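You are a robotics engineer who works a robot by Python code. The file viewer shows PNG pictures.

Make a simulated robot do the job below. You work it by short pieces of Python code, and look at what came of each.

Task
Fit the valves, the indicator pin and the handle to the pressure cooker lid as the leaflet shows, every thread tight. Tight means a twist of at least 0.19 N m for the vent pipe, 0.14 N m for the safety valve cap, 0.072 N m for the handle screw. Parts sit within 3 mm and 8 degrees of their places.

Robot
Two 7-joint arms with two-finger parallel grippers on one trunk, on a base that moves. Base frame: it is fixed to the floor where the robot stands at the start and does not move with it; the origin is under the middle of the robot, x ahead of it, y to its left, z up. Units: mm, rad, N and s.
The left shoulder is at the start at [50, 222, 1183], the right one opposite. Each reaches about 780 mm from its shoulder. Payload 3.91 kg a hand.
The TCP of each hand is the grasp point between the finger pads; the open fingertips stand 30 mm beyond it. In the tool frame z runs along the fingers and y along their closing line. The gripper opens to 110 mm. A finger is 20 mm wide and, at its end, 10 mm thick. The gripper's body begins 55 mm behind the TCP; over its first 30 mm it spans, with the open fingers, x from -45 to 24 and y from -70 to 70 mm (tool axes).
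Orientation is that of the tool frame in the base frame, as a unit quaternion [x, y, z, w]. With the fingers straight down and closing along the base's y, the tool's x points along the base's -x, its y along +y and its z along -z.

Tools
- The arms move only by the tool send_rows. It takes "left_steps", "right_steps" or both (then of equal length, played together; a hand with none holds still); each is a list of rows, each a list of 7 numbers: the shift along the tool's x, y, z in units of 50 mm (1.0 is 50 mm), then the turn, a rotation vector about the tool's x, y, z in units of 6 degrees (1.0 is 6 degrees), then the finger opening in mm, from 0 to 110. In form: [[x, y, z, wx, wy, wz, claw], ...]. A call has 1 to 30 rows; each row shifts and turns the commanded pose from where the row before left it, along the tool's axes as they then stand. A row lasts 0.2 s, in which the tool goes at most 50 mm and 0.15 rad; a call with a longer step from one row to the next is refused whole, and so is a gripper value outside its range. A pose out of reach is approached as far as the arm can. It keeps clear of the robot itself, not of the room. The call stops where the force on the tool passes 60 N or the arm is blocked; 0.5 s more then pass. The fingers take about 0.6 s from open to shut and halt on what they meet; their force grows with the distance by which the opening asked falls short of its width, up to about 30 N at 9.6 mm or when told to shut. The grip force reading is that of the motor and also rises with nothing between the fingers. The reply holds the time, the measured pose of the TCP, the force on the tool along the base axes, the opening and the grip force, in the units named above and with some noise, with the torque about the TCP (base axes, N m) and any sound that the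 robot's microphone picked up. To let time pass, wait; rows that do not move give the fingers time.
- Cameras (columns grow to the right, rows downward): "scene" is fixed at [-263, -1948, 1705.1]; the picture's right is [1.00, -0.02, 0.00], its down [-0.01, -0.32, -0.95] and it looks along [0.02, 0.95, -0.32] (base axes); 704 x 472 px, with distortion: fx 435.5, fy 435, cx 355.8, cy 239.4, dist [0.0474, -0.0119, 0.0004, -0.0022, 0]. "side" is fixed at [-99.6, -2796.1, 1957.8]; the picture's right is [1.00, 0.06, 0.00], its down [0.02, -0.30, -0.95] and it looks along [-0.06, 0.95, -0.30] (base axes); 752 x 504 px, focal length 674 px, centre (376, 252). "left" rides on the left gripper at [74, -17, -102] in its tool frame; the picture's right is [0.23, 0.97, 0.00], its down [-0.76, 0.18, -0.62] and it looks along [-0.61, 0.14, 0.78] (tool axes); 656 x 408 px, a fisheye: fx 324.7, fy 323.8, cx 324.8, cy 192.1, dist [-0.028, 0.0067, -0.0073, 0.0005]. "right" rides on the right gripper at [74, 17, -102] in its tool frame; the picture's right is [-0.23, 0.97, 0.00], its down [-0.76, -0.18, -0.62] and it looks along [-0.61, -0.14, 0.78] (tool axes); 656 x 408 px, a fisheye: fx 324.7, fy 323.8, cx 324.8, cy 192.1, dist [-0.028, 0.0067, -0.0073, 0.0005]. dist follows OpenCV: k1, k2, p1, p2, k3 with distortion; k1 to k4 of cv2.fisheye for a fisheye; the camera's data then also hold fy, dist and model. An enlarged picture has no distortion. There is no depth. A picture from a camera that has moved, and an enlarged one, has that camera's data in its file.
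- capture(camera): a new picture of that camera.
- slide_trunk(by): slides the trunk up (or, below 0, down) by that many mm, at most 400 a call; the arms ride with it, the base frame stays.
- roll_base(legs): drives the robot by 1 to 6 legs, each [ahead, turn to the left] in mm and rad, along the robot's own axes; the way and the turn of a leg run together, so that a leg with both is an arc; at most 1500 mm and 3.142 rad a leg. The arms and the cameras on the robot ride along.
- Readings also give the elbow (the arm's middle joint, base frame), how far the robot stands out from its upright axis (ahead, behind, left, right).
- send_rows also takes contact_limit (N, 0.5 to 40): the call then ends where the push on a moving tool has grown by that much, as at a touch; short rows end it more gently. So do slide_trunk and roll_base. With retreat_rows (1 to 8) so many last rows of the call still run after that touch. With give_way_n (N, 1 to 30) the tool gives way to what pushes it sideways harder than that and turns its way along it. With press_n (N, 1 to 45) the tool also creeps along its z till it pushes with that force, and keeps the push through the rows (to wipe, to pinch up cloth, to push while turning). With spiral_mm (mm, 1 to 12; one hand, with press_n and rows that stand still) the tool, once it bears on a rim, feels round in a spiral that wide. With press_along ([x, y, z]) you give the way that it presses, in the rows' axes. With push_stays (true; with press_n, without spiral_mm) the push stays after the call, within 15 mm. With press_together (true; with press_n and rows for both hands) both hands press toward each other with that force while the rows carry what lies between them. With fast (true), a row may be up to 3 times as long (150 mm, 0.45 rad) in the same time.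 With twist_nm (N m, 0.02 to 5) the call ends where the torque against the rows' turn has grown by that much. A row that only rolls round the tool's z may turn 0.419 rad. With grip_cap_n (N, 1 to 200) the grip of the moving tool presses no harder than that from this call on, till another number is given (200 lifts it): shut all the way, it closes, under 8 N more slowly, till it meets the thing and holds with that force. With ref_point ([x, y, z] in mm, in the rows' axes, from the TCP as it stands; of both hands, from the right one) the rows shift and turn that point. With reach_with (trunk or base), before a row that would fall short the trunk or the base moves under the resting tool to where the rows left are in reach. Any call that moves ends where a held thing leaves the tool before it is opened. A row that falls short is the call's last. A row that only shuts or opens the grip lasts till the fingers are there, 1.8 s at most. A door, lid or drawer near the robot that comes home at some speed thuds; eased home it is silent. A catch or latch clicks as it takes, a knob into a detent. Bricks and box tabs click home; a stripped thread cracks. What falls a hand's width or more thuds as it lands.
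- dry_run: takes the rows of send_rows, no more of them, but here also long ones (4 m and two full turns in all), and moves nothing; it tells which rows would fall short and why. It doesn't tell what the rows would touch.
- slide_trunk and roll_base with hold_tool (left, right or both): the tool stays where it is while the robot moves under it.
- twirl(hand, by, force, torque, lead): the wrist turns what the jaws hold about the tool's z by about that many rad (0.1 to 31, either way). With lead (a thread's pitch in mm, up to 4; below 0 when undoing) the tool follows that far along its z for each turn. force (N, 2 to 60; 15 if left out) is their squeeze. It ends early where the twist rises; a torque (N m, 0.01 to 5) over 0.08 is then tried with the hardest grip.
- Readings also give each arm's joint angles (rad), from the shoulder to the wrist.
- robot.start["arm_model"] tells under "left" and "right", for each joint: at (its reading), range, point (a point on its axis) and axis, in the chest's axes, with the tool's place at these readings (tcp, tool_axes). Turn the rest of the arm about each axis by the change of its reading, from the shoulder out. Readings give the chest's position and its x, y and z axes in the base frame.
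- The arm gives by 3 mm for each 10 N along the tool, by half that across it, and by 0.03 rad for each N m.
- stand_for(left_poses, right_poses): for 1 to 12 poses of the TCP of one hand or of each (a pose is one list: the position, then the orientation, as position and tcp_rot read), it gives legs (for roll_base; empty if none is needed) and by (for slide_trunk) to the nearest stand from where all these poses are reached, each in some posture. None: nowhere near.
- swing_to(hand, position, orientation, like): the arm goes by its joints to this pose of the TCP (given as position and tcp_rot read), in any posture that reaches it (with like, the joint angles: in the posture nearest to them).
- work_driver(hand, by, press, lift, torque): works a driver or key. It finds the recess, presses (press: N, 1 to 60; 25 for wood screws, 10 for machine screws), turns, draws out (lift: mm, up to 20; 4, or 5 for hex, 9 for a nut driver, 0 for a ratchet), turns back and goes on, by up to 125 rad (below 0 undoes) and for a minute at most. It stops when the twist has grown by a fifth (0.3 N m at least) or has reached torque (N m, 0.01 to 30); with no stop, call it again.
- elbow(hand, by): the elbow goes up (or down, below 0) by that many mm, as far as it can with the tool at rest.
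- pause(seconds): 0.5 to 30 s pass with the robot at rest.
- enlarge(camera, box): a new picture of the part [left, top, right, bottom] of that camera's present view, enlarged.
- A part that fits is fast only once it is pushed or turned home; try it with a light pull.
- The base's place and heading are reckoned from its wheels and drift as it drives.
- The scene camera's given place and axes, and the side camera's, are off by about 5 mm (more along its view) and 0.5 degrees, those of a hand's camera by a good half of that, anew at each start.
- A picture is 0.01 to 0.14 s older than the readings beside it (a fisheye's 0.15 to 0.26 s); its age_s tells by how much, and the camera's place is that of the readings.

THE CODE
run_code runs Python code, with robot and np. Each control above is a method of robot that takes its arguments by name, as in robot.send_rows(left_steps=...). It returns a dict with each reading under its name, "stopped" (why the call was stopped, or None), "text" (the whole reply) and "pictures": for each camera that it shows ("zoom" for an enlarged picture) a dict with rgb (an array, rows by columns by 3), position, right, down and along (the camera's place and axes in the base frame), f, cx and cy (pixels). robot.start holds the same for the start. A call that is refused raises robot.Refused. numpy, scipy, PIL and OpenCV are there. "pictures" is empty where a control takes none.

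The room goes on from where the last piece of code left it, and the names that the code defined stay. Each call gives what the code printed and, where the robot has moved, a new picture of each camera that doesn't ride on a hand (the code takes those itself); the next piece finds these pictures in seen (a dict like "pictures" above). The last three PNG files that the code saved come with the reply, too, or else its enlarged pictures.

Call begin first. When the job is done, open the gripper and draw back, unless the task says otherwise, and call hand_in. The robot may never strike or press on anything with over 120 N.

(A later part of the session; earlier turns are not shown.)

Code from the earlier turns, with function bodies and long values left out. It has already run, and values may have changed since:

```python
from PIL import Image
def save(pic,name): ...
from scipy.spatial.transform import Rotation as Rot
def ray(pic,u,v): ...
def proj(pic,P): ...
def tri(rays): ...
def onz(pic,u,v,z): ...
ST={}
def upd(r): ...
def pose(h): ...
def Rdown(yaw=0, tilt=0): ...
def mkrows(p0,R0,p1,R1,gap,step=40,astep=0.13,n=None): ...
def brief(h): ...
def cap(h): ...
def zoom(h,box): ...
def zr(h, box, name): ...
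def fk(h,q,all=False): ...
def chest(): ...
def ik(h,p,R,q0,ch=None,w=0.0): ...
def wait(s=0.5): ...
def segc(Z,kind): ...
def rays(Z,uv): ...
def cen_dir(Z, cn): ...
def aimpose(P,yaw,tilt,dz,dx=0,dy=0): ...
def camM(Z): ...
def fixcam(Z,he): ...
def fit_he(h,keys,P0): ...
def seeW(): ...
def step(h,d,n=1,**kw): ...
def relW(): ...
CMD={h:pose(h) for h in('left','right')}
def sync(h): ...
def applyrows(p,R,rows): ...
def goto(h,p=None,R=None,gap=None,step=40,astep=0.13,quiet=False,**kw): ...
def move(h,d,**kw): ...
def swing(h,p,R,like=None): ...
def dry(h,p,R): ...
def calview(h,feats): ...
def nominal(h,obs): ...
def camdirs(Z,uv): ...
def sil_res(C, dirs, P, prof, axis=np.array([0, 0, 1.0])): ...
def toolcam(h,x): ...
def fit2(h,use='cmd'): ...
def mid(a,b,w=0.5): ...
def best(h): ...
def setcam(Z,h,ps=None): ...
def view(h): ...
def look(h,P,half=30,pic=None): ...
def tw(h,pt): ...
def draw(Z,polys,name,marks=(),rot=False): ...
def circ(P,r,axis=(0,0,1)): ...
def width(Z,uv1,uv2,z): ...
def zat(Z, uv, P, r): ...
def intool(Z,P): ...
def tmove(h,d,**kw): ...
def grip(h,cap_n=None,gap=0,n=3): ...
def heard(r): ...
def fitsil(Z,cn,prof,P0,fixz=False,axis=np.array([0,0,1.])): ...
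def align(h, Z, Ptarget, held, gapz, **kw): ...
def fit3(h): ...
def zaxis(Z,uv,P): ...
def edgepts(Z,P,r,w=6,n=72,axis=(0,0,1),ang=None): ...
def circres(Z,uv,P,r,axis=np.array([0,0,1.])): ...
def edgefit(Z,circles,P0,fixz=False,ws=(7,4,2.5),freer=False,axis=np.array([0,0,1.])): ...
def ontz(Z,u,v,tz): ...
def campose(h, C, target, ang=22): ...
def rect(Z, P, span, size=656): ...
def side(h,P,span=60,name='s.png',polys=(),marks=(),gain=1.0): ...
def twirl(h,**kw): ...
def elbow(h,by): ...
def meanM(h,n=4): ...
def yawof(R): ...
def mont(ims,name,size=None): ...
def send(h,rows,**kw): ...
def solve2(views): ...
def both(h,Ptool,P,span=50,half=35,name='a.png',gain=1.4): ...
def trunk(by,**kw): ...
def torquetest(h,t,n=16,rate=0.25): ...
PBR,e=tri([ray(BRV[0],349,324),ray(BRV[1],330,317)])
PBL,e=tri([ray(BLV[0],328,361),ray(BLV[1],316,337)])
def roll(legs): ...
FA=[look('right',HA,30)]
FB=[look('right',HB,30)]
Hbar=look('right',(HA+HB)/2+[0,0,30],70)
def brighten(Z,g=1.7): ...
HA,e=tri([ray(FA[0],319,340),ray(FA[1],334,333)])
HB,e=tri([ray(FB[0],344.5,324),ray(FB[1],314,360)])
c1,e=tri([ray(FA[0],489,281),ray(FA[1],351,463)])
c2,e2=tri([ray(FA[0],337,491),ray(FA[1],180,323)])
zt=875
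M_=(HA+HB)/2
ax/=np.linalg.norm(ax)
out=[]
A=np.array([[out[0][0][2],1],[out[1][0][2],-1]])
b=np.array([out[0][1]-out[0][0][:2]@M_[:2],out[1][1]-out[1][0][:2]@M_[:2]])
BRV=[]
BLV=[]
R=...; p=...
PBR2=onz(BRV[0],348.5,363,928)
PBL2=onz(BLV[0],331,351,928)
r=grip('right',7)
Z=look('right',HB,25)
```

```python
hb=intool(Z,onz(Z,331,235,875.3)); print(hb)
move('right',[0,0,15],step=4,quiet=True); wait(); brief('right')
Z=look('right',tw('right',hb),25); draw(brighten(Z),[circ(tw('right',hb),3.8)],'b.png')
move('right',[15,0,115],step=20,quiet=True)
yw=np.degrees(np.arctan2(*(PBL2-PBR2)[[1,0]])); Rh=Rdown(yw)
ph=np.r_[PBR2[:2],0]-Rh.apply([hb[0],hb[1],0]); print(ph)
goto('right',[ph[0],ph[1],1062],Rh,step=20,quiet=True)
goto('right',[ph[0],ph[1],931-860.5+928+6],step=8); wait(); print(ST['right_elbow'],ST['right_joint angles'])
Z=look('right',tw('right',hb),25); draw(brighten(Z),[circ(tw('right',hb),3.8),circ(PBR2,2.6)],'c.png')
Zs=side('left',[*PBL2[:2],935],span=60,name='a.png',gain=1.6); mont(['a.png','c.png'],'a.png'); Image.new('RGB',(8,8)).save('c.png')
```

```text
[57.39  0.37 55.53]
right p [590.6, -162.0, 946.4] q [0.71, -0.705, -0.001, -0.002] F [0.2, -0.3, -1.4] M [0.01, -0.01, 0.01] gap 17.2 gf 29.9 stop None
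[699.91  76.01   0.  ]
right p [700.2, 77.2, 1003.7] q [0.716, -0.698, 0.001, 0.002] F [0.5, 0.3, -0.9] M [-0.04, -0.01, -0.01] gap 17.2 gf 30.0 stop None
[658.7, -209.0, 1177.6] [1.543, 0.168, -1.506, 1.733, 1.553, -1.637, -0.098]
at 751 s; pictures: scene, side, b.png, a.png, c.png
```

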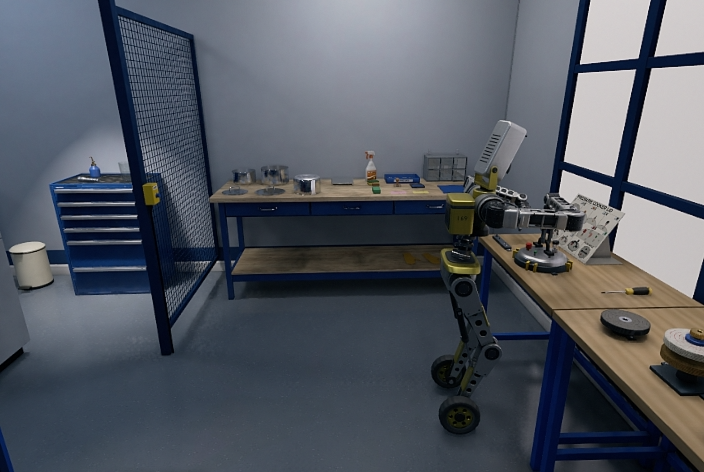

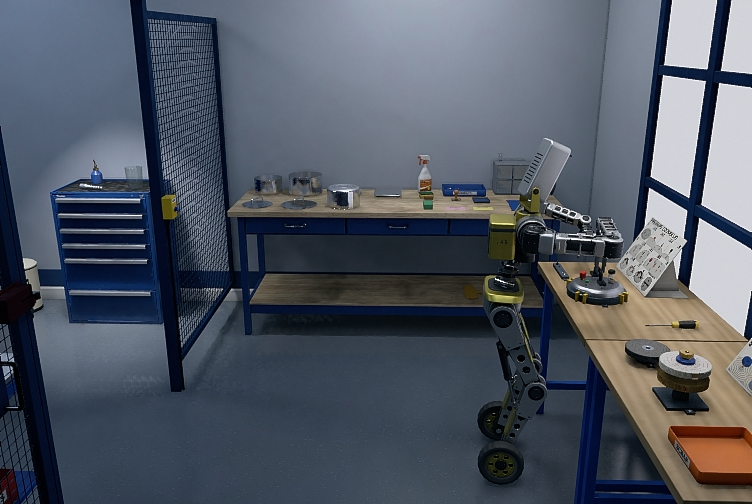

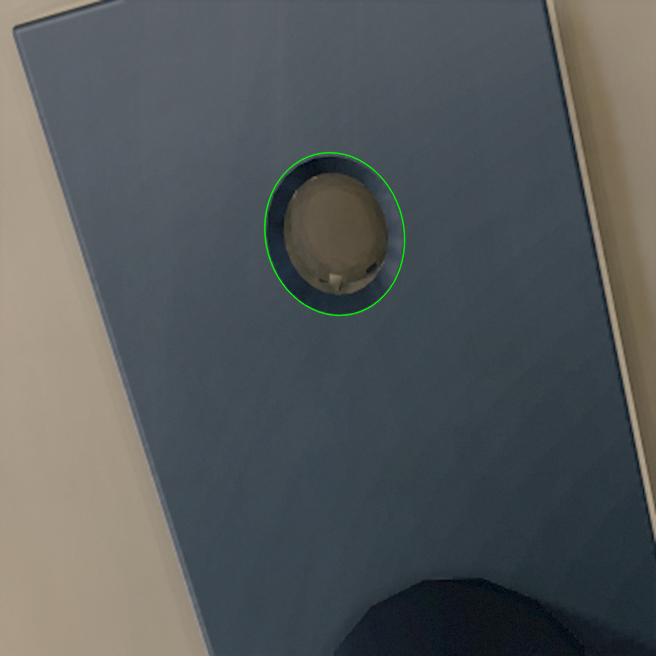

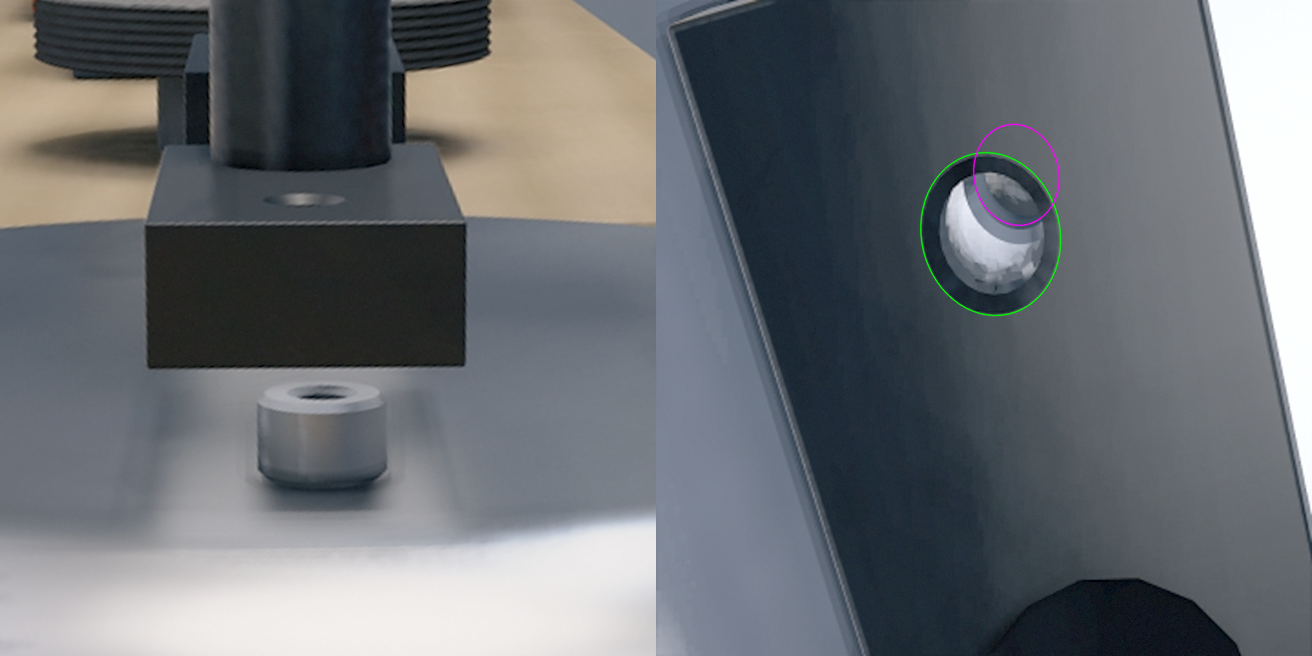

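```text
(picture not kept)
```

```python
def handlefix(dR,dLx,dz):
    # dR: wanted xy shift of the near (right) hole, dLx: wanted x shift of the far hole
    p,R=CMD['right']; near=p+R.apply(hb); dyaw=-(dLx-dR[0])/148.
    R2=Rot.from_euler('z',dyaw)*R; p2=near+np.r_[dR[:2],dz]-R2.apply(hb); print('dyaw',np.degrees(dyaw),p2-p); return goto('right',p2,R2,step=2)
hb=intool(Z,onz(Z,335,234,tw('right',hb)[2])); print(hb)
bo=onz(Z,361,178,928); dR=(bo-tw('right',hb))[:2]; print(dR)
handlefix(dR,-1.55,-4.0); wait()
def hview():
    Z=look('right',tw('right',hb),25); hw=tw('right',hb); draw(brighten(Z),[circ(hw,3.8),circ([*hw[:2],928],2.6),circ([*hw[:2],928],3.3)],'c.png')
    Zs=side('left',[*PBL2[:2],933],span=60,name='a.png',gain=1.6); mont(['a.png','c.png'],'a.png'); Image.new('RGB',(8,8)).save('c.png'); return Zs,Z
Zs,Z=hview()
```

```text
[57.42  0.42 55.53]
[ 0.01 -0.37]
dyaw 0.6032789064331493 [-0.6  -0.38 -4.  ]
right p [700.2, 76.5, 1000.8] q [0.719, -0.695, 0.002, 0.002] F [-0.4, -0.1, -1.0] M [0.03, -0.03, -0.02] gap 17.2 gf 30.2 stop None
at 753 s; pictures: scene, side, a.png, c.png
```

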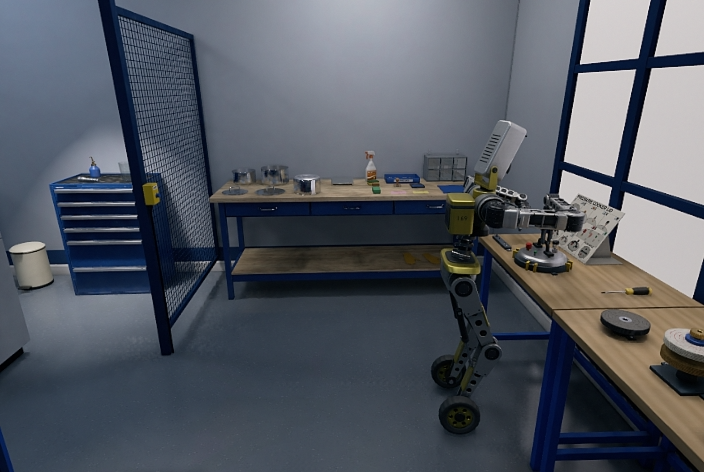

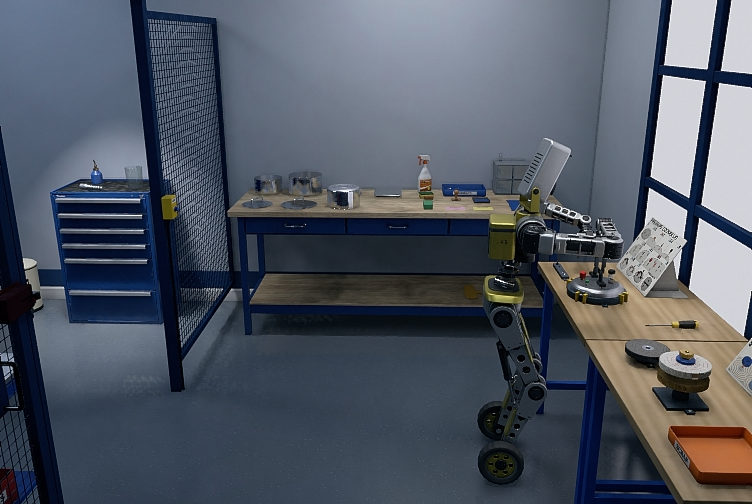

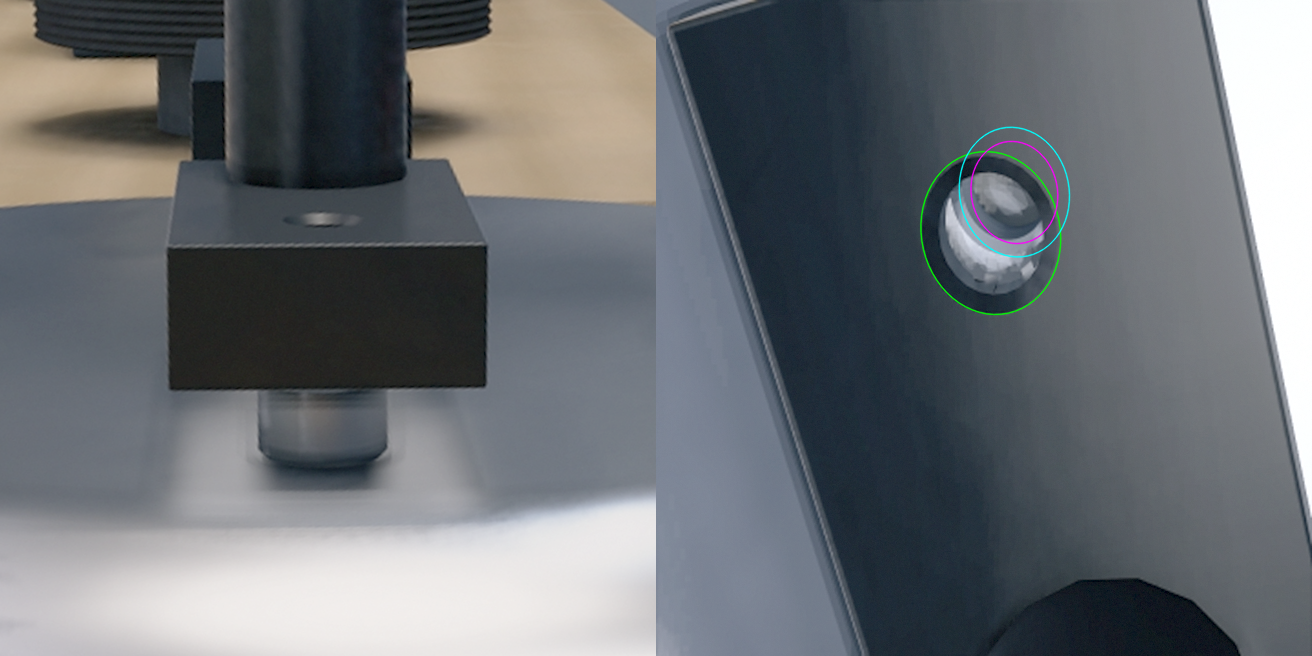

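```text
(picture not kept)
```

```python
r=move('right',[0,0,-13],step=0.6,contact_limit=5); heard(r); wait(); brief('right')
Zs,Z=hview()
```

```text
right p [699.5, 76.2, 991.8] q [0.719, -0.695, -0.001, 0.001] F [-0.6, -0.4, -0.7] M [0.01, 0.02, -0.03] gap 17.2 gf 30.0 stop stopped in row 20 (right hand): the force on the tool changed by as much as was asked; the commanded pose now lies on the row's line, as far along as the tool got
  >> right joints allow a turn about the tool's z of: [3.142, -2.793] | stopped in row 20 (right hand): the force on the tool changed by as much as was asked; the commanded pose now lies on the row's line, as far along as the tool got
right p [699.5, 76.2, 991.8] q [0.719, -0.695, -0.001, 0.001] F [0.7, -0.3, 0.6] M [-0.06, -0.02, 0.0] gap 17.2 gf 30.3 stop None
at 758 s; pictures: scene, side, a.png, c.png
```

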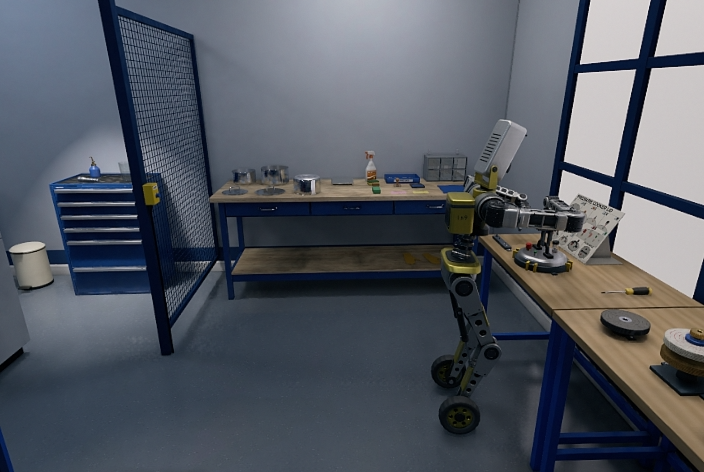

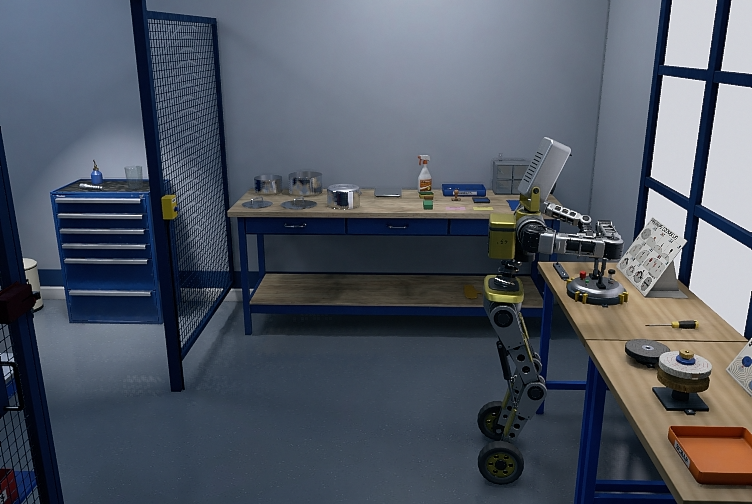

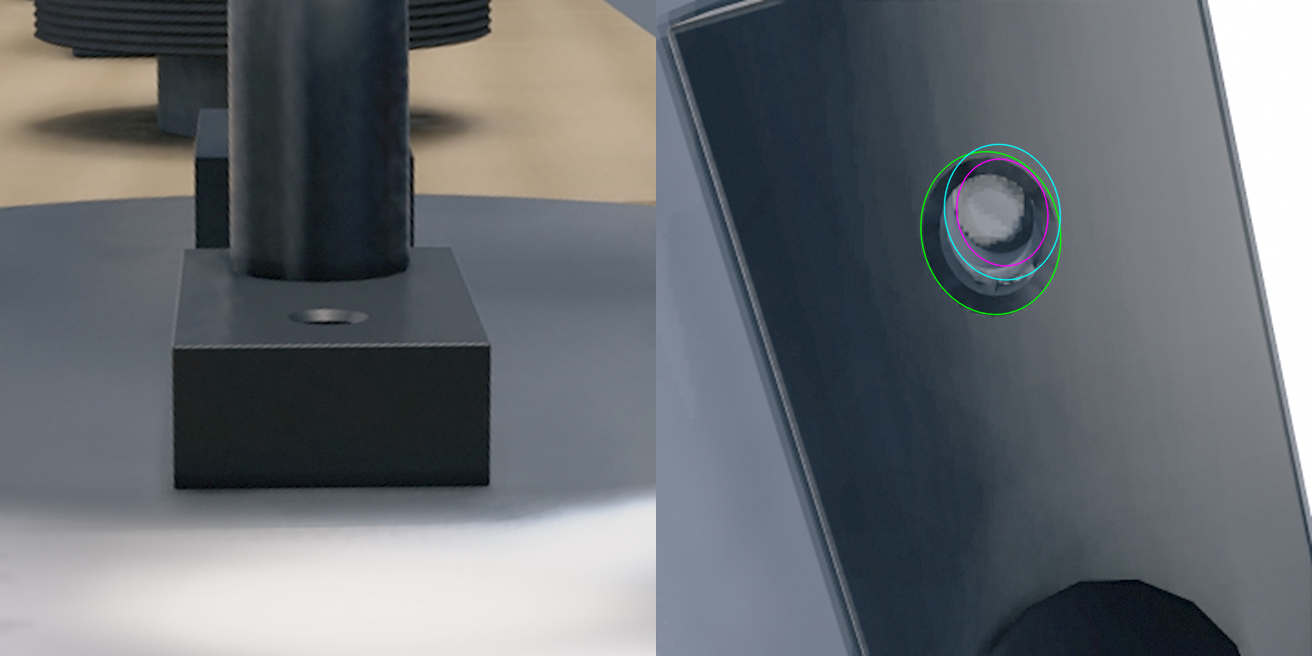

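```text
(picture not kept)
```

```python
move('right',[0.3,0,1.6],quiet=True); r=move('right',[0,0,-4],step=0.5,contact_limit=4); wait()
Zs,Z=hview()
```

```text
right p [699.9, 75.2, 991.2] q [0.719, -0.695, 0.0, 0.0] F [-0.3, 0.4, 0.5] M [-0.02, 0.02, 0.0] gap 17.2 gf 30.0 stop stopped in row 8 (right hand): the force on the tool changed by as much as was asked; the commanded pose now lies on the row's line, as far along as the tool got
at 761 s; pictures: scene, side, a.png, c.png
```

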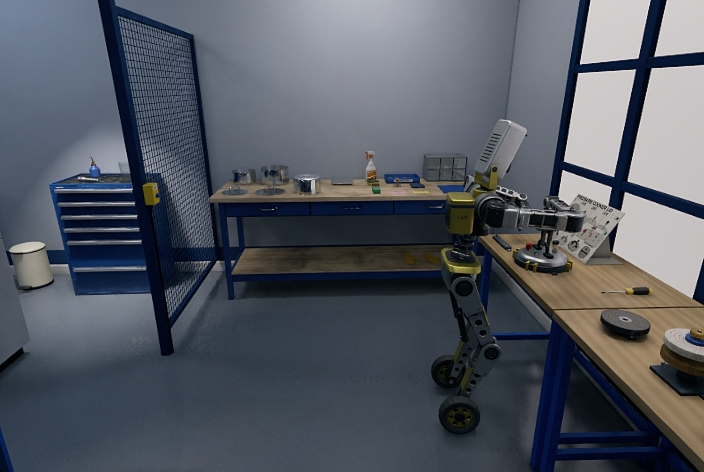

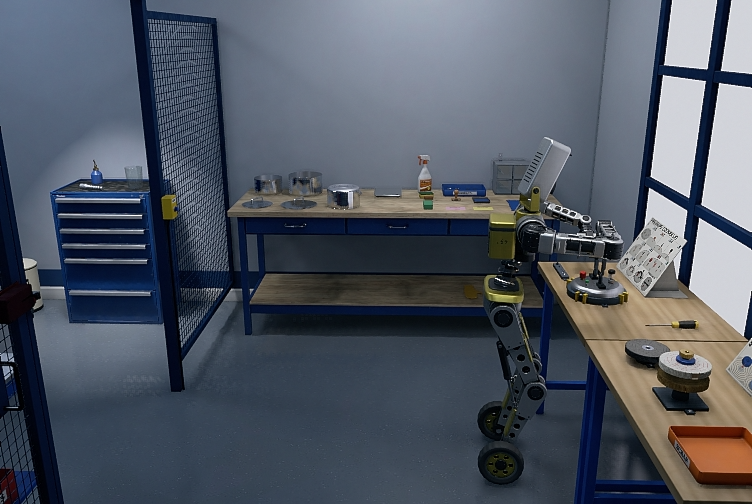

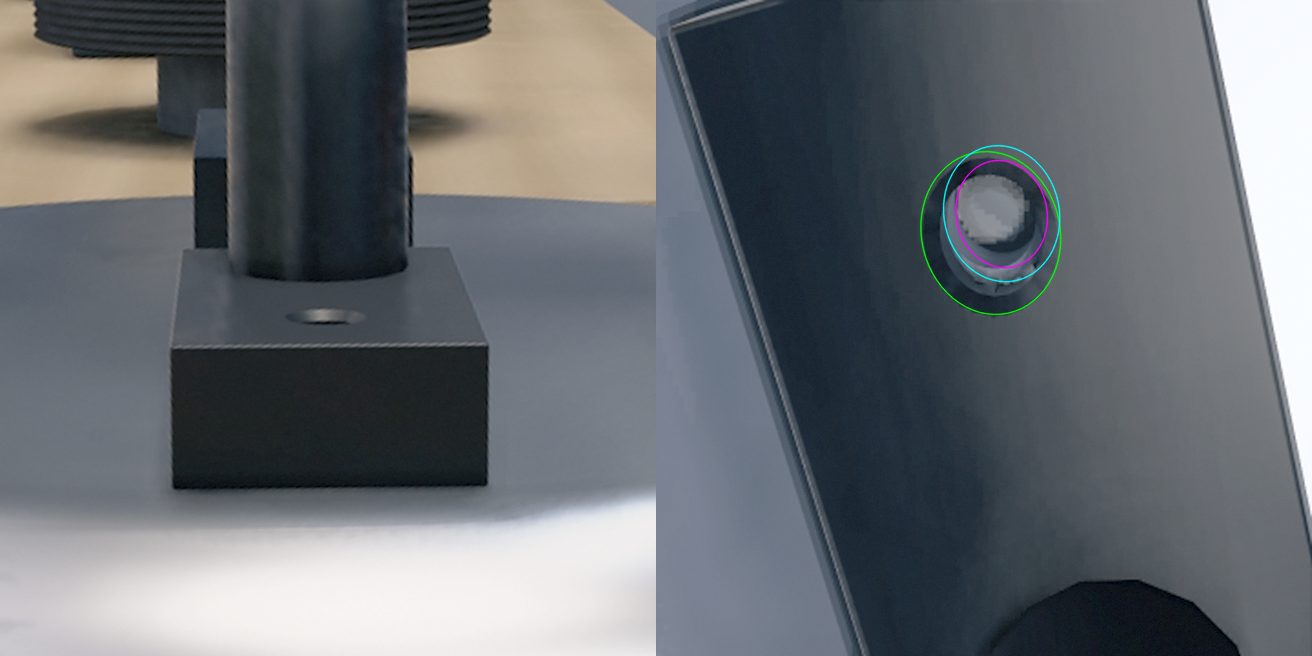

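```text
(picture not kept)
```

```python
grip('right',gap=32); move('right',[0,0,60],step=8,quiet=True); wait()
goto('right',[700,-80,1070],Rdown(90),gap=110,quiet=True)
p,R=campose('right',[705,-270,990],[701,18,938]); print(p,dry('right',p,R)); goto('right',p,R); print(ST['right_elbow'],ST['right_joint angles'])
S1=np.array([604,313,886.]);S2=np.array([603,349,886.]); S1V=[];S2V=[]
goto('left',[660,360,1010],Rdown(-70,10),gap=70,quiet=True)
for yaw,tilt,dz in [(-150,0,75),(-20,5,75),(-90,0,75)]:
    p,R=aimpose([610,331,886],yaw,tilt,dz,0,0); t=dry('left',p,R); print(t)
    if 'every' not in t: continue
    goto('left',p,R); wait(); print(ST['left_elbow'],ST['left_joint angles']); S1V.append(look('left',S1,25)); S2V.append(look('left',S2,25))
mont([brighten(z,1.4) for z in S1V],'a.png');mont([brighten(z,1.4) for z in S2V],'b.png')
```

```text
right p [699.9, 75.2, 991.1] q [0.719, -0.695, -0.001, 0.001] F [0.2, 0.1, 0.5] M [0.0, -0.04, -0.01] gap 32.1 gf 0.1 stop None
[ 722.04 -145.78  998.64] every row is in reach
right p [723.2, -145.6, 999.7] q [0.624, -0.614, -0.345, -0.339] F [0.1, -0.6, 0.1] M [0.03, -0.02, 0.01] gap 109.8 gf 0.0 stop None
[468.6, -431.5, 1117.2] [0.958, 1.147, -1.093, 1.775, 2.286, -1.14, -1.332]
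every row is in reach
left p [608.8, 332.1, 960.4] q [0.966, 0.258, 0.001, 0.0] F [0.5, 0.7, 0.1] M [-0.01, 0.01, 0.0] gap 70.5 gf 0.1 stop None
[458.2, 577.0, 1167.0] [1.047, 1.487, -1.182, 2.51, 1.44, -1.527, -1.531]
left hand would fall short: row 7, 11, 14, 17 (row 7: joint 4 at its end (1 is at the shoulder); short by 3.0 mm and 0.07 rad; the last pose is in reach with the trunk moved by -150.0 mm; with reach_with the robot looks for a place from which the rows are in reach)
every row is in reach
left p [609.3, 330.5, 960.0] q [0.705, 0.709, 0.0, 0.001] F [0.4, -0.5, -0.3] M [0.01, -0.02, 0.03] gap 70.5 gf 0.0 stop None
[459.8, 576.7, 1164.0] [1.007, 1.485, -1.143, 2.512, 1.433, -1.529, -0.48]
at 775 s; pictures: scene, side, a.png, b.png
```

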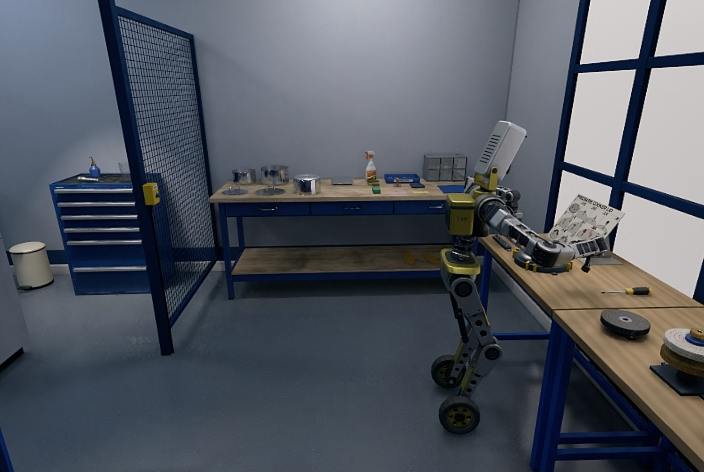

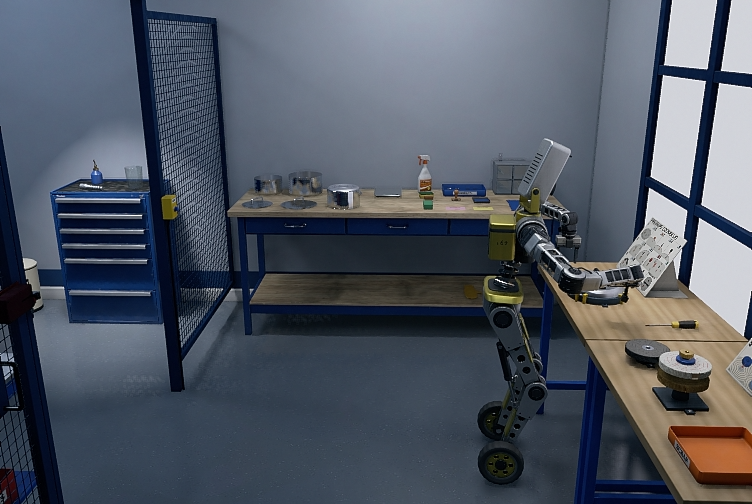

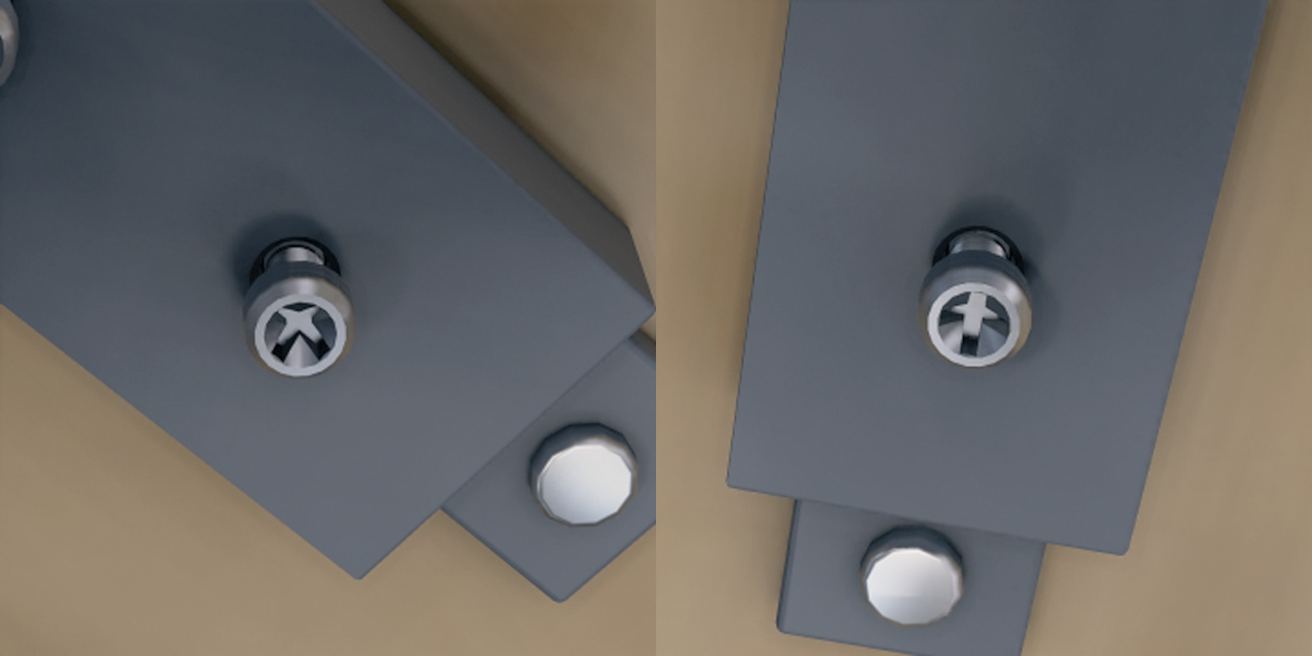

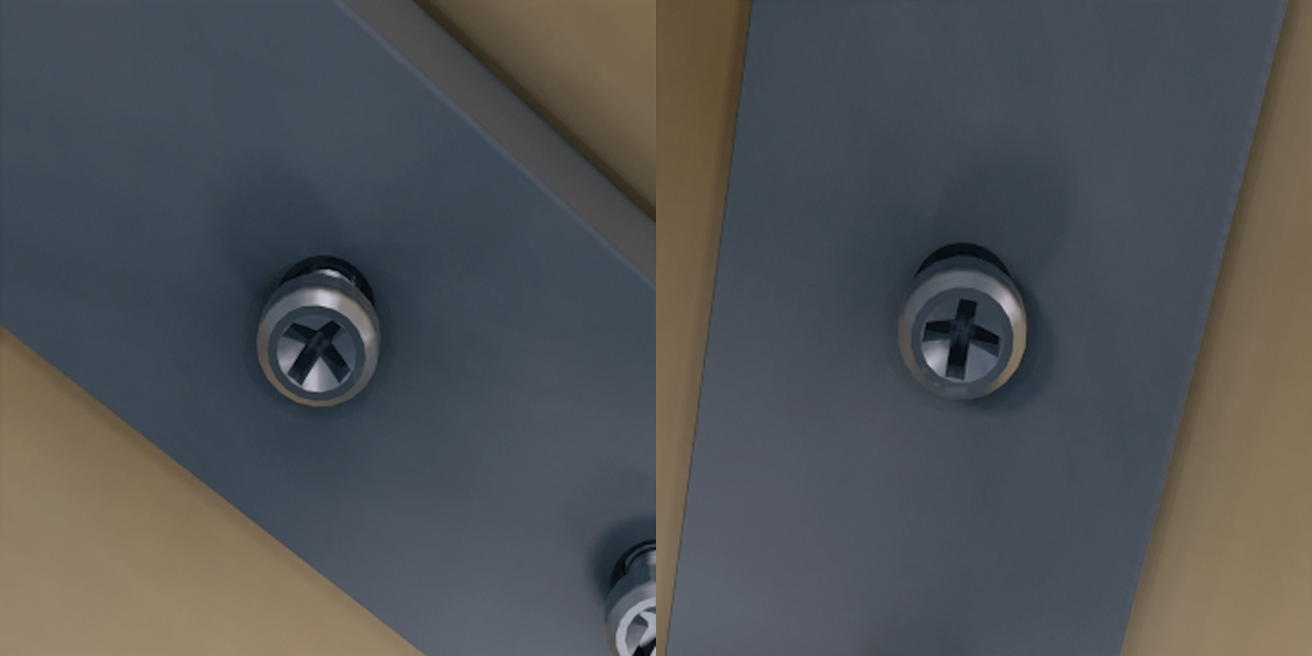

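```python
goto('left',[660,350,1080],Rdown(-70),quiet=True)
goto('right',[680,-280,1090],Rdown(70),quiet=True)
roll([[0,0.32]]); wait()
p,R=campose('right',[705,-270,990],[701,18,938]); print(p,dry('right',p,R)); goto('right',p,R); print(ST['right_elbow'],ST['right_joint angles'])
S1V=[];S2V=[]
for yaw,tilt,dz in [(-110,10,70),(0,10,70)]:
    p,R=aimpose([603,331,886],yaw,tilt,dz,0,0); t=dry('left',p,R); print(t)
    if 'every' not in t: continue
    goto('left',p,R); wait(); print(ST['left_elbow'],ST['left_joint angles']); S1V.append(look('left',S1,25)); S2V.append(look('left',S2,25))
mont([brighten(z,1.4) for z in S1V],'a.png');mont([brighten(z,1.4) for z in S2V],'b.png')
```

```text
[333.5, 65.1, 0.249] [555.0, 437.7, 1080.5] [773.0, -152.5, 1092.1] None
[ 722.04 -145.78  998.64] every row is in reach
right p [723.5, -147.3, 998.7] q [0.623, -0.617, -0.342, -0.338] F [0.1, -0.3, -0.5] M [-0.02, 0.0, 0.01] gap 109.8 gf 0.0 stop None
[483.0, -431.7, 1201.7] [1.068, 1.738, -1.429, 2.012, 2.608, -0.941, -1.616]
every row is in reach
left p [607.0, 342.0, 955.3] q [0.817, 0.57, -0.072, 0.05] F [-0.1, 0.9, 0.3] M [-0.02, -0.01, -0.02] gap 70.5 gf 0.1 stop None
[411.2, 571.3, 1111.1] [1.061, 1.035, -1.14, 2.178, 1.51, -1.618, -1.082]
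every row is in reach
left p [591.4, 331.5, 954.4] q [-0.002, 0.996, 0.002, 0.088] F [-0.7, 0.8, 0.1] M [-0.01, 0.01, -0.01] gap 70.5 gf 0.0 stop None
[403.7, 571.8, 1099.6] [0.983, 1.042, -1.124, 2.438, 1.175, -1.655, 1.044]
at 789 s; pictures: scene, side, a.png, b.png
```

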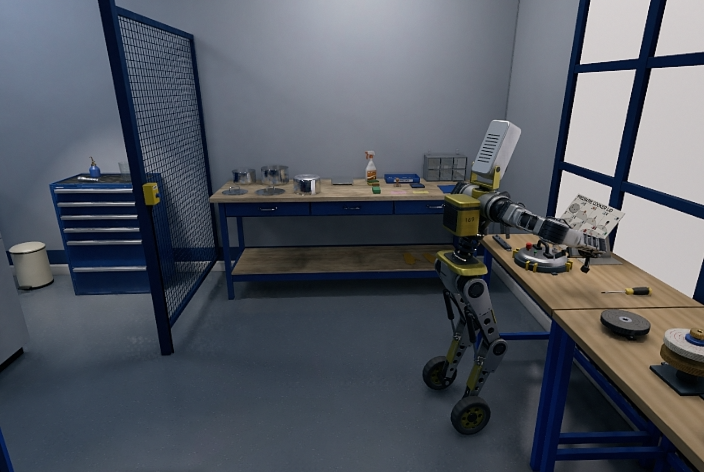

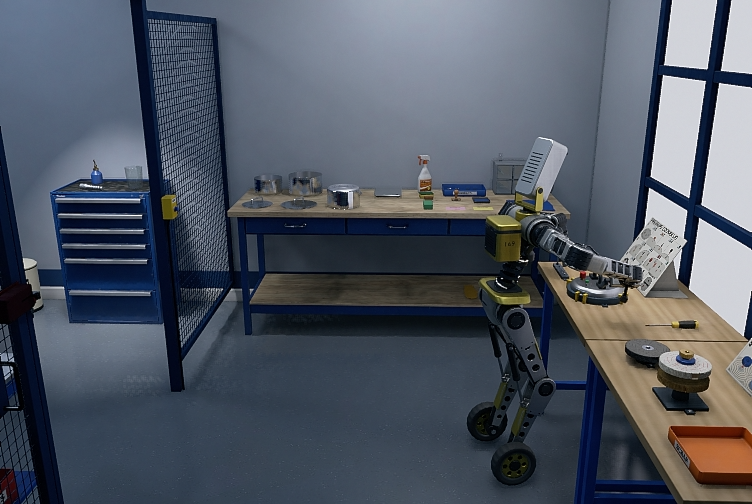

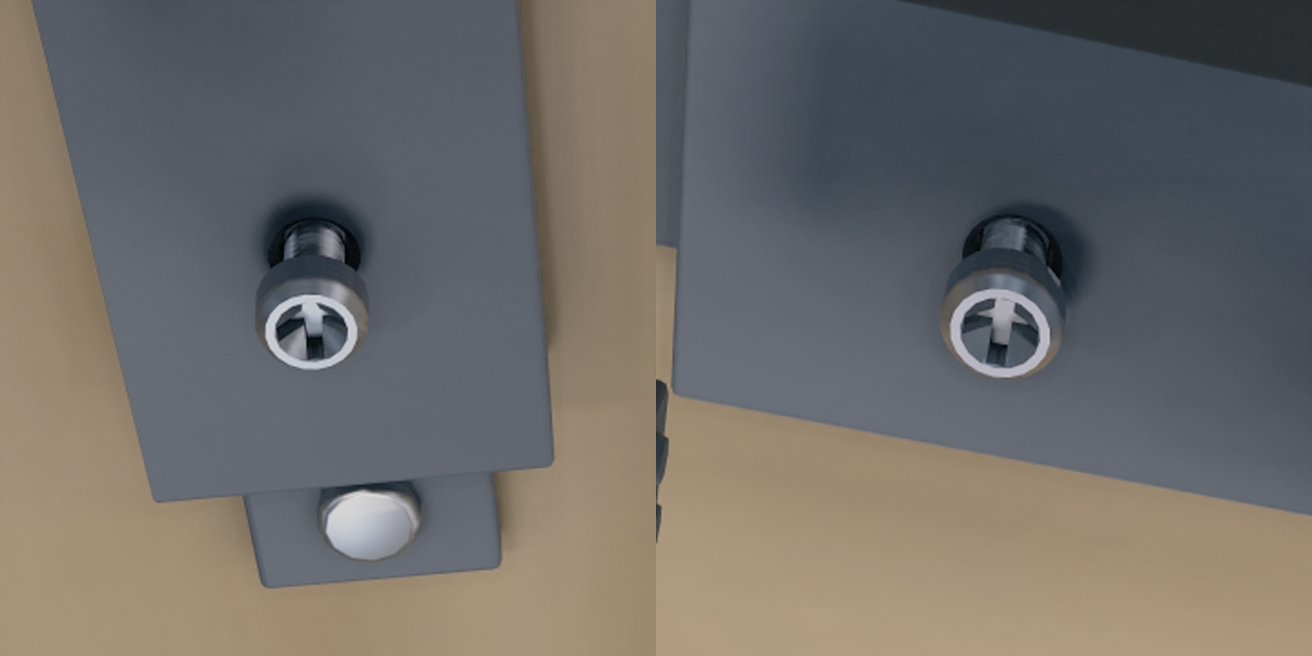

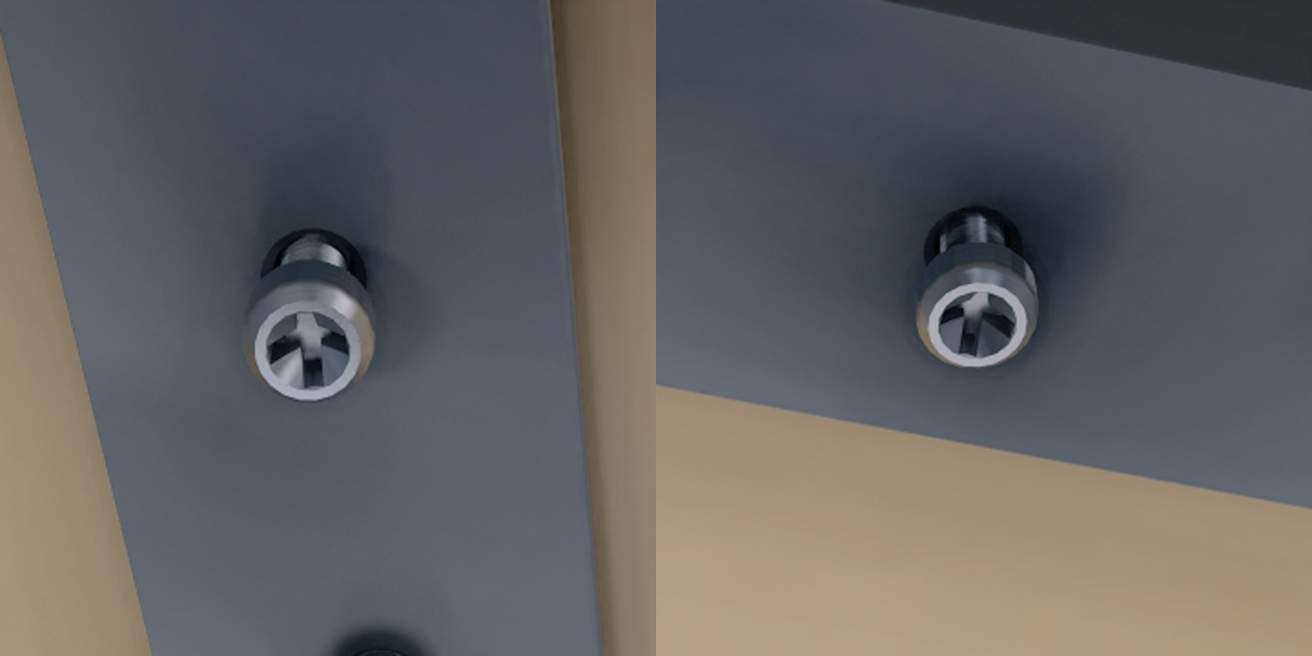

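```python
S1,e=tri([ray(S1V[0],311,331.5),ray(S1V[1],343.5,333)]); print(S1,e)
S2,e=tri([ray(S2V[0],308,352),ray(S2V[1],321,324)]); print(S2,e)
print('top d',width(S1V[0],(264,331),(358,331),S1[2]),'head d',width(S1V[0],(255,312),(370,312),S1[2]-2),'shank',width(S1V[0],(284,245),(346,245),S1[2]-8),'head low',zat(S1V[0],(313,255),S1,4.0),'rack',zat(S1V[0],(314,217),S1,3.3))
HV2=[]
goto('left',[620,330,1030],Rdown(0),quiet=True)
for P,yaw in [(PBL2,0),(PBL2,-80),(PBR2,-130),(PBR2,0)]:
    p,R=aimpose([*P[:2],934],yaw,0,110,-10,0); t=dry('left',p,R)
    if 'every' not in t: print(t); continue
    goto('left',p,R,quiet=True); wait(); HV2.append(look('left',[*P[:2],934],22))
mont([brighten(z,1.6) for z in HV2[:2]],'a.png');mont([brighten(z,1.6) for z in HV2[2:]],'b.png')
```

```text
[602.98 313.71 886.84] [0.06, 0.06]
[601.6  348.4  886.77] [0.03, 0.03]
top d 7.374495644281761 head d 9.072475534779057 shank 4.9529460136808865 head low 882.2990250009809 rack 876.198864791055
at 802 s; pictures: scene, side, a.png, b.png
```

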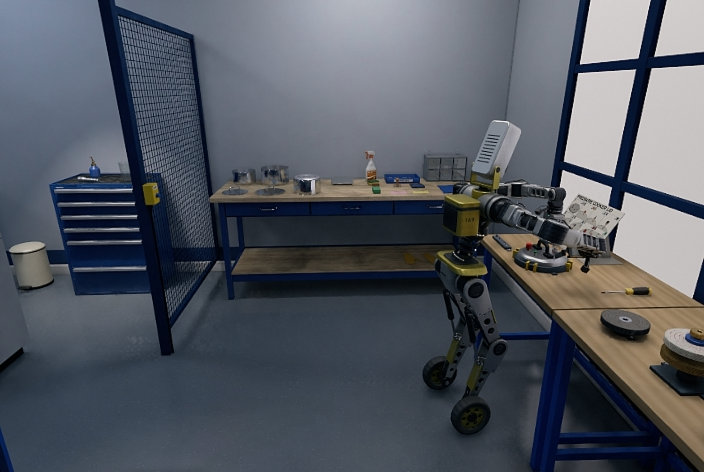

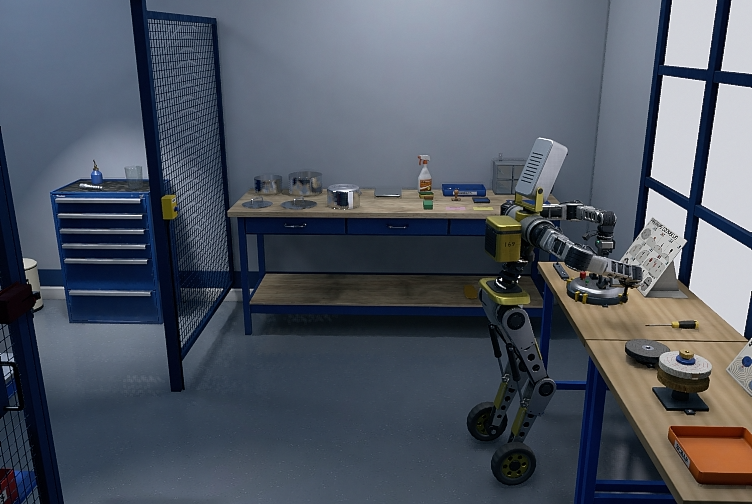

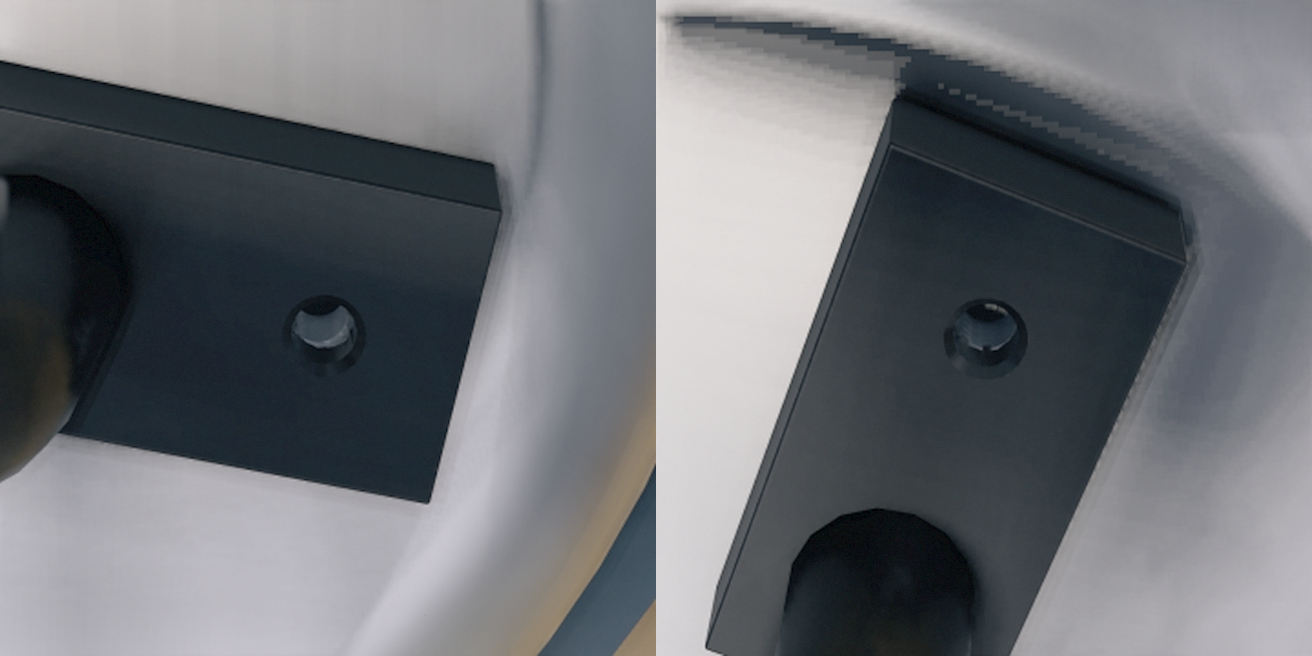

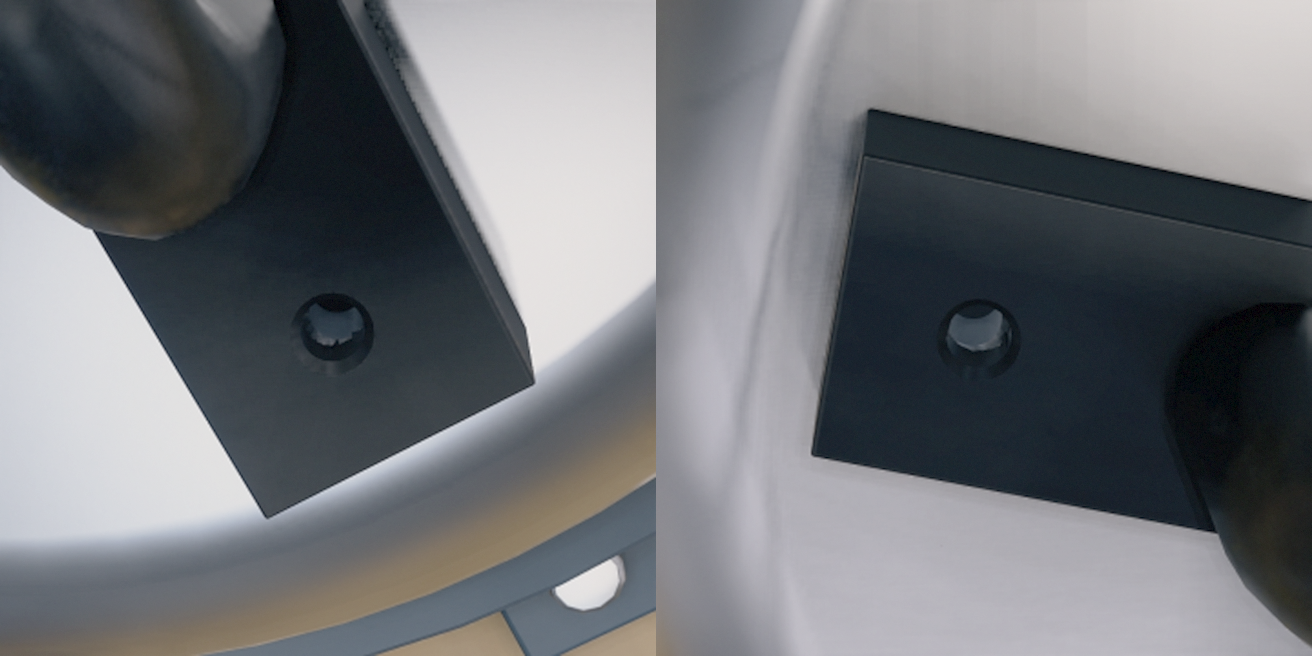

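```python
HL,e=tri([ray(HV2[0],324,335),ray(HV2[1],330,338)]); print(HL,e)
HR,e=tri([ray(HV2[2],332,333),ray(HV2[3],323,339)]); print(HR,e,np.linalg.norm(HL-HR))
goto('left',[620,300,1044],Rdown(-90),gap=22,quiet=True)
goto('left',[*S1[:2],940],quiet=True)
goto('left',[*S1[:2],912],step=7); wait()
Z=look('left',tw('left',[0,0,26]),22); draw(brighten(Z,1.5),[circ(tw('left',[0,0,25.2]),3.69)],'a.png')
```

```text
[697.35 166.48 934.14] [0.05, 0.05]
[701.6   18.43 934.22] [0.11, 0.11] 148.1075315773502
left p [603.5, 313.3, 913.2] q [0.708, 0.706, 0.001, 0.0] F [0.4, 0.0, 0.1] M [0.03, 0.02, -0.06] gap 22.0 gf 0.1 stop None
at 808 s; pictures: scene, side, a.png
```

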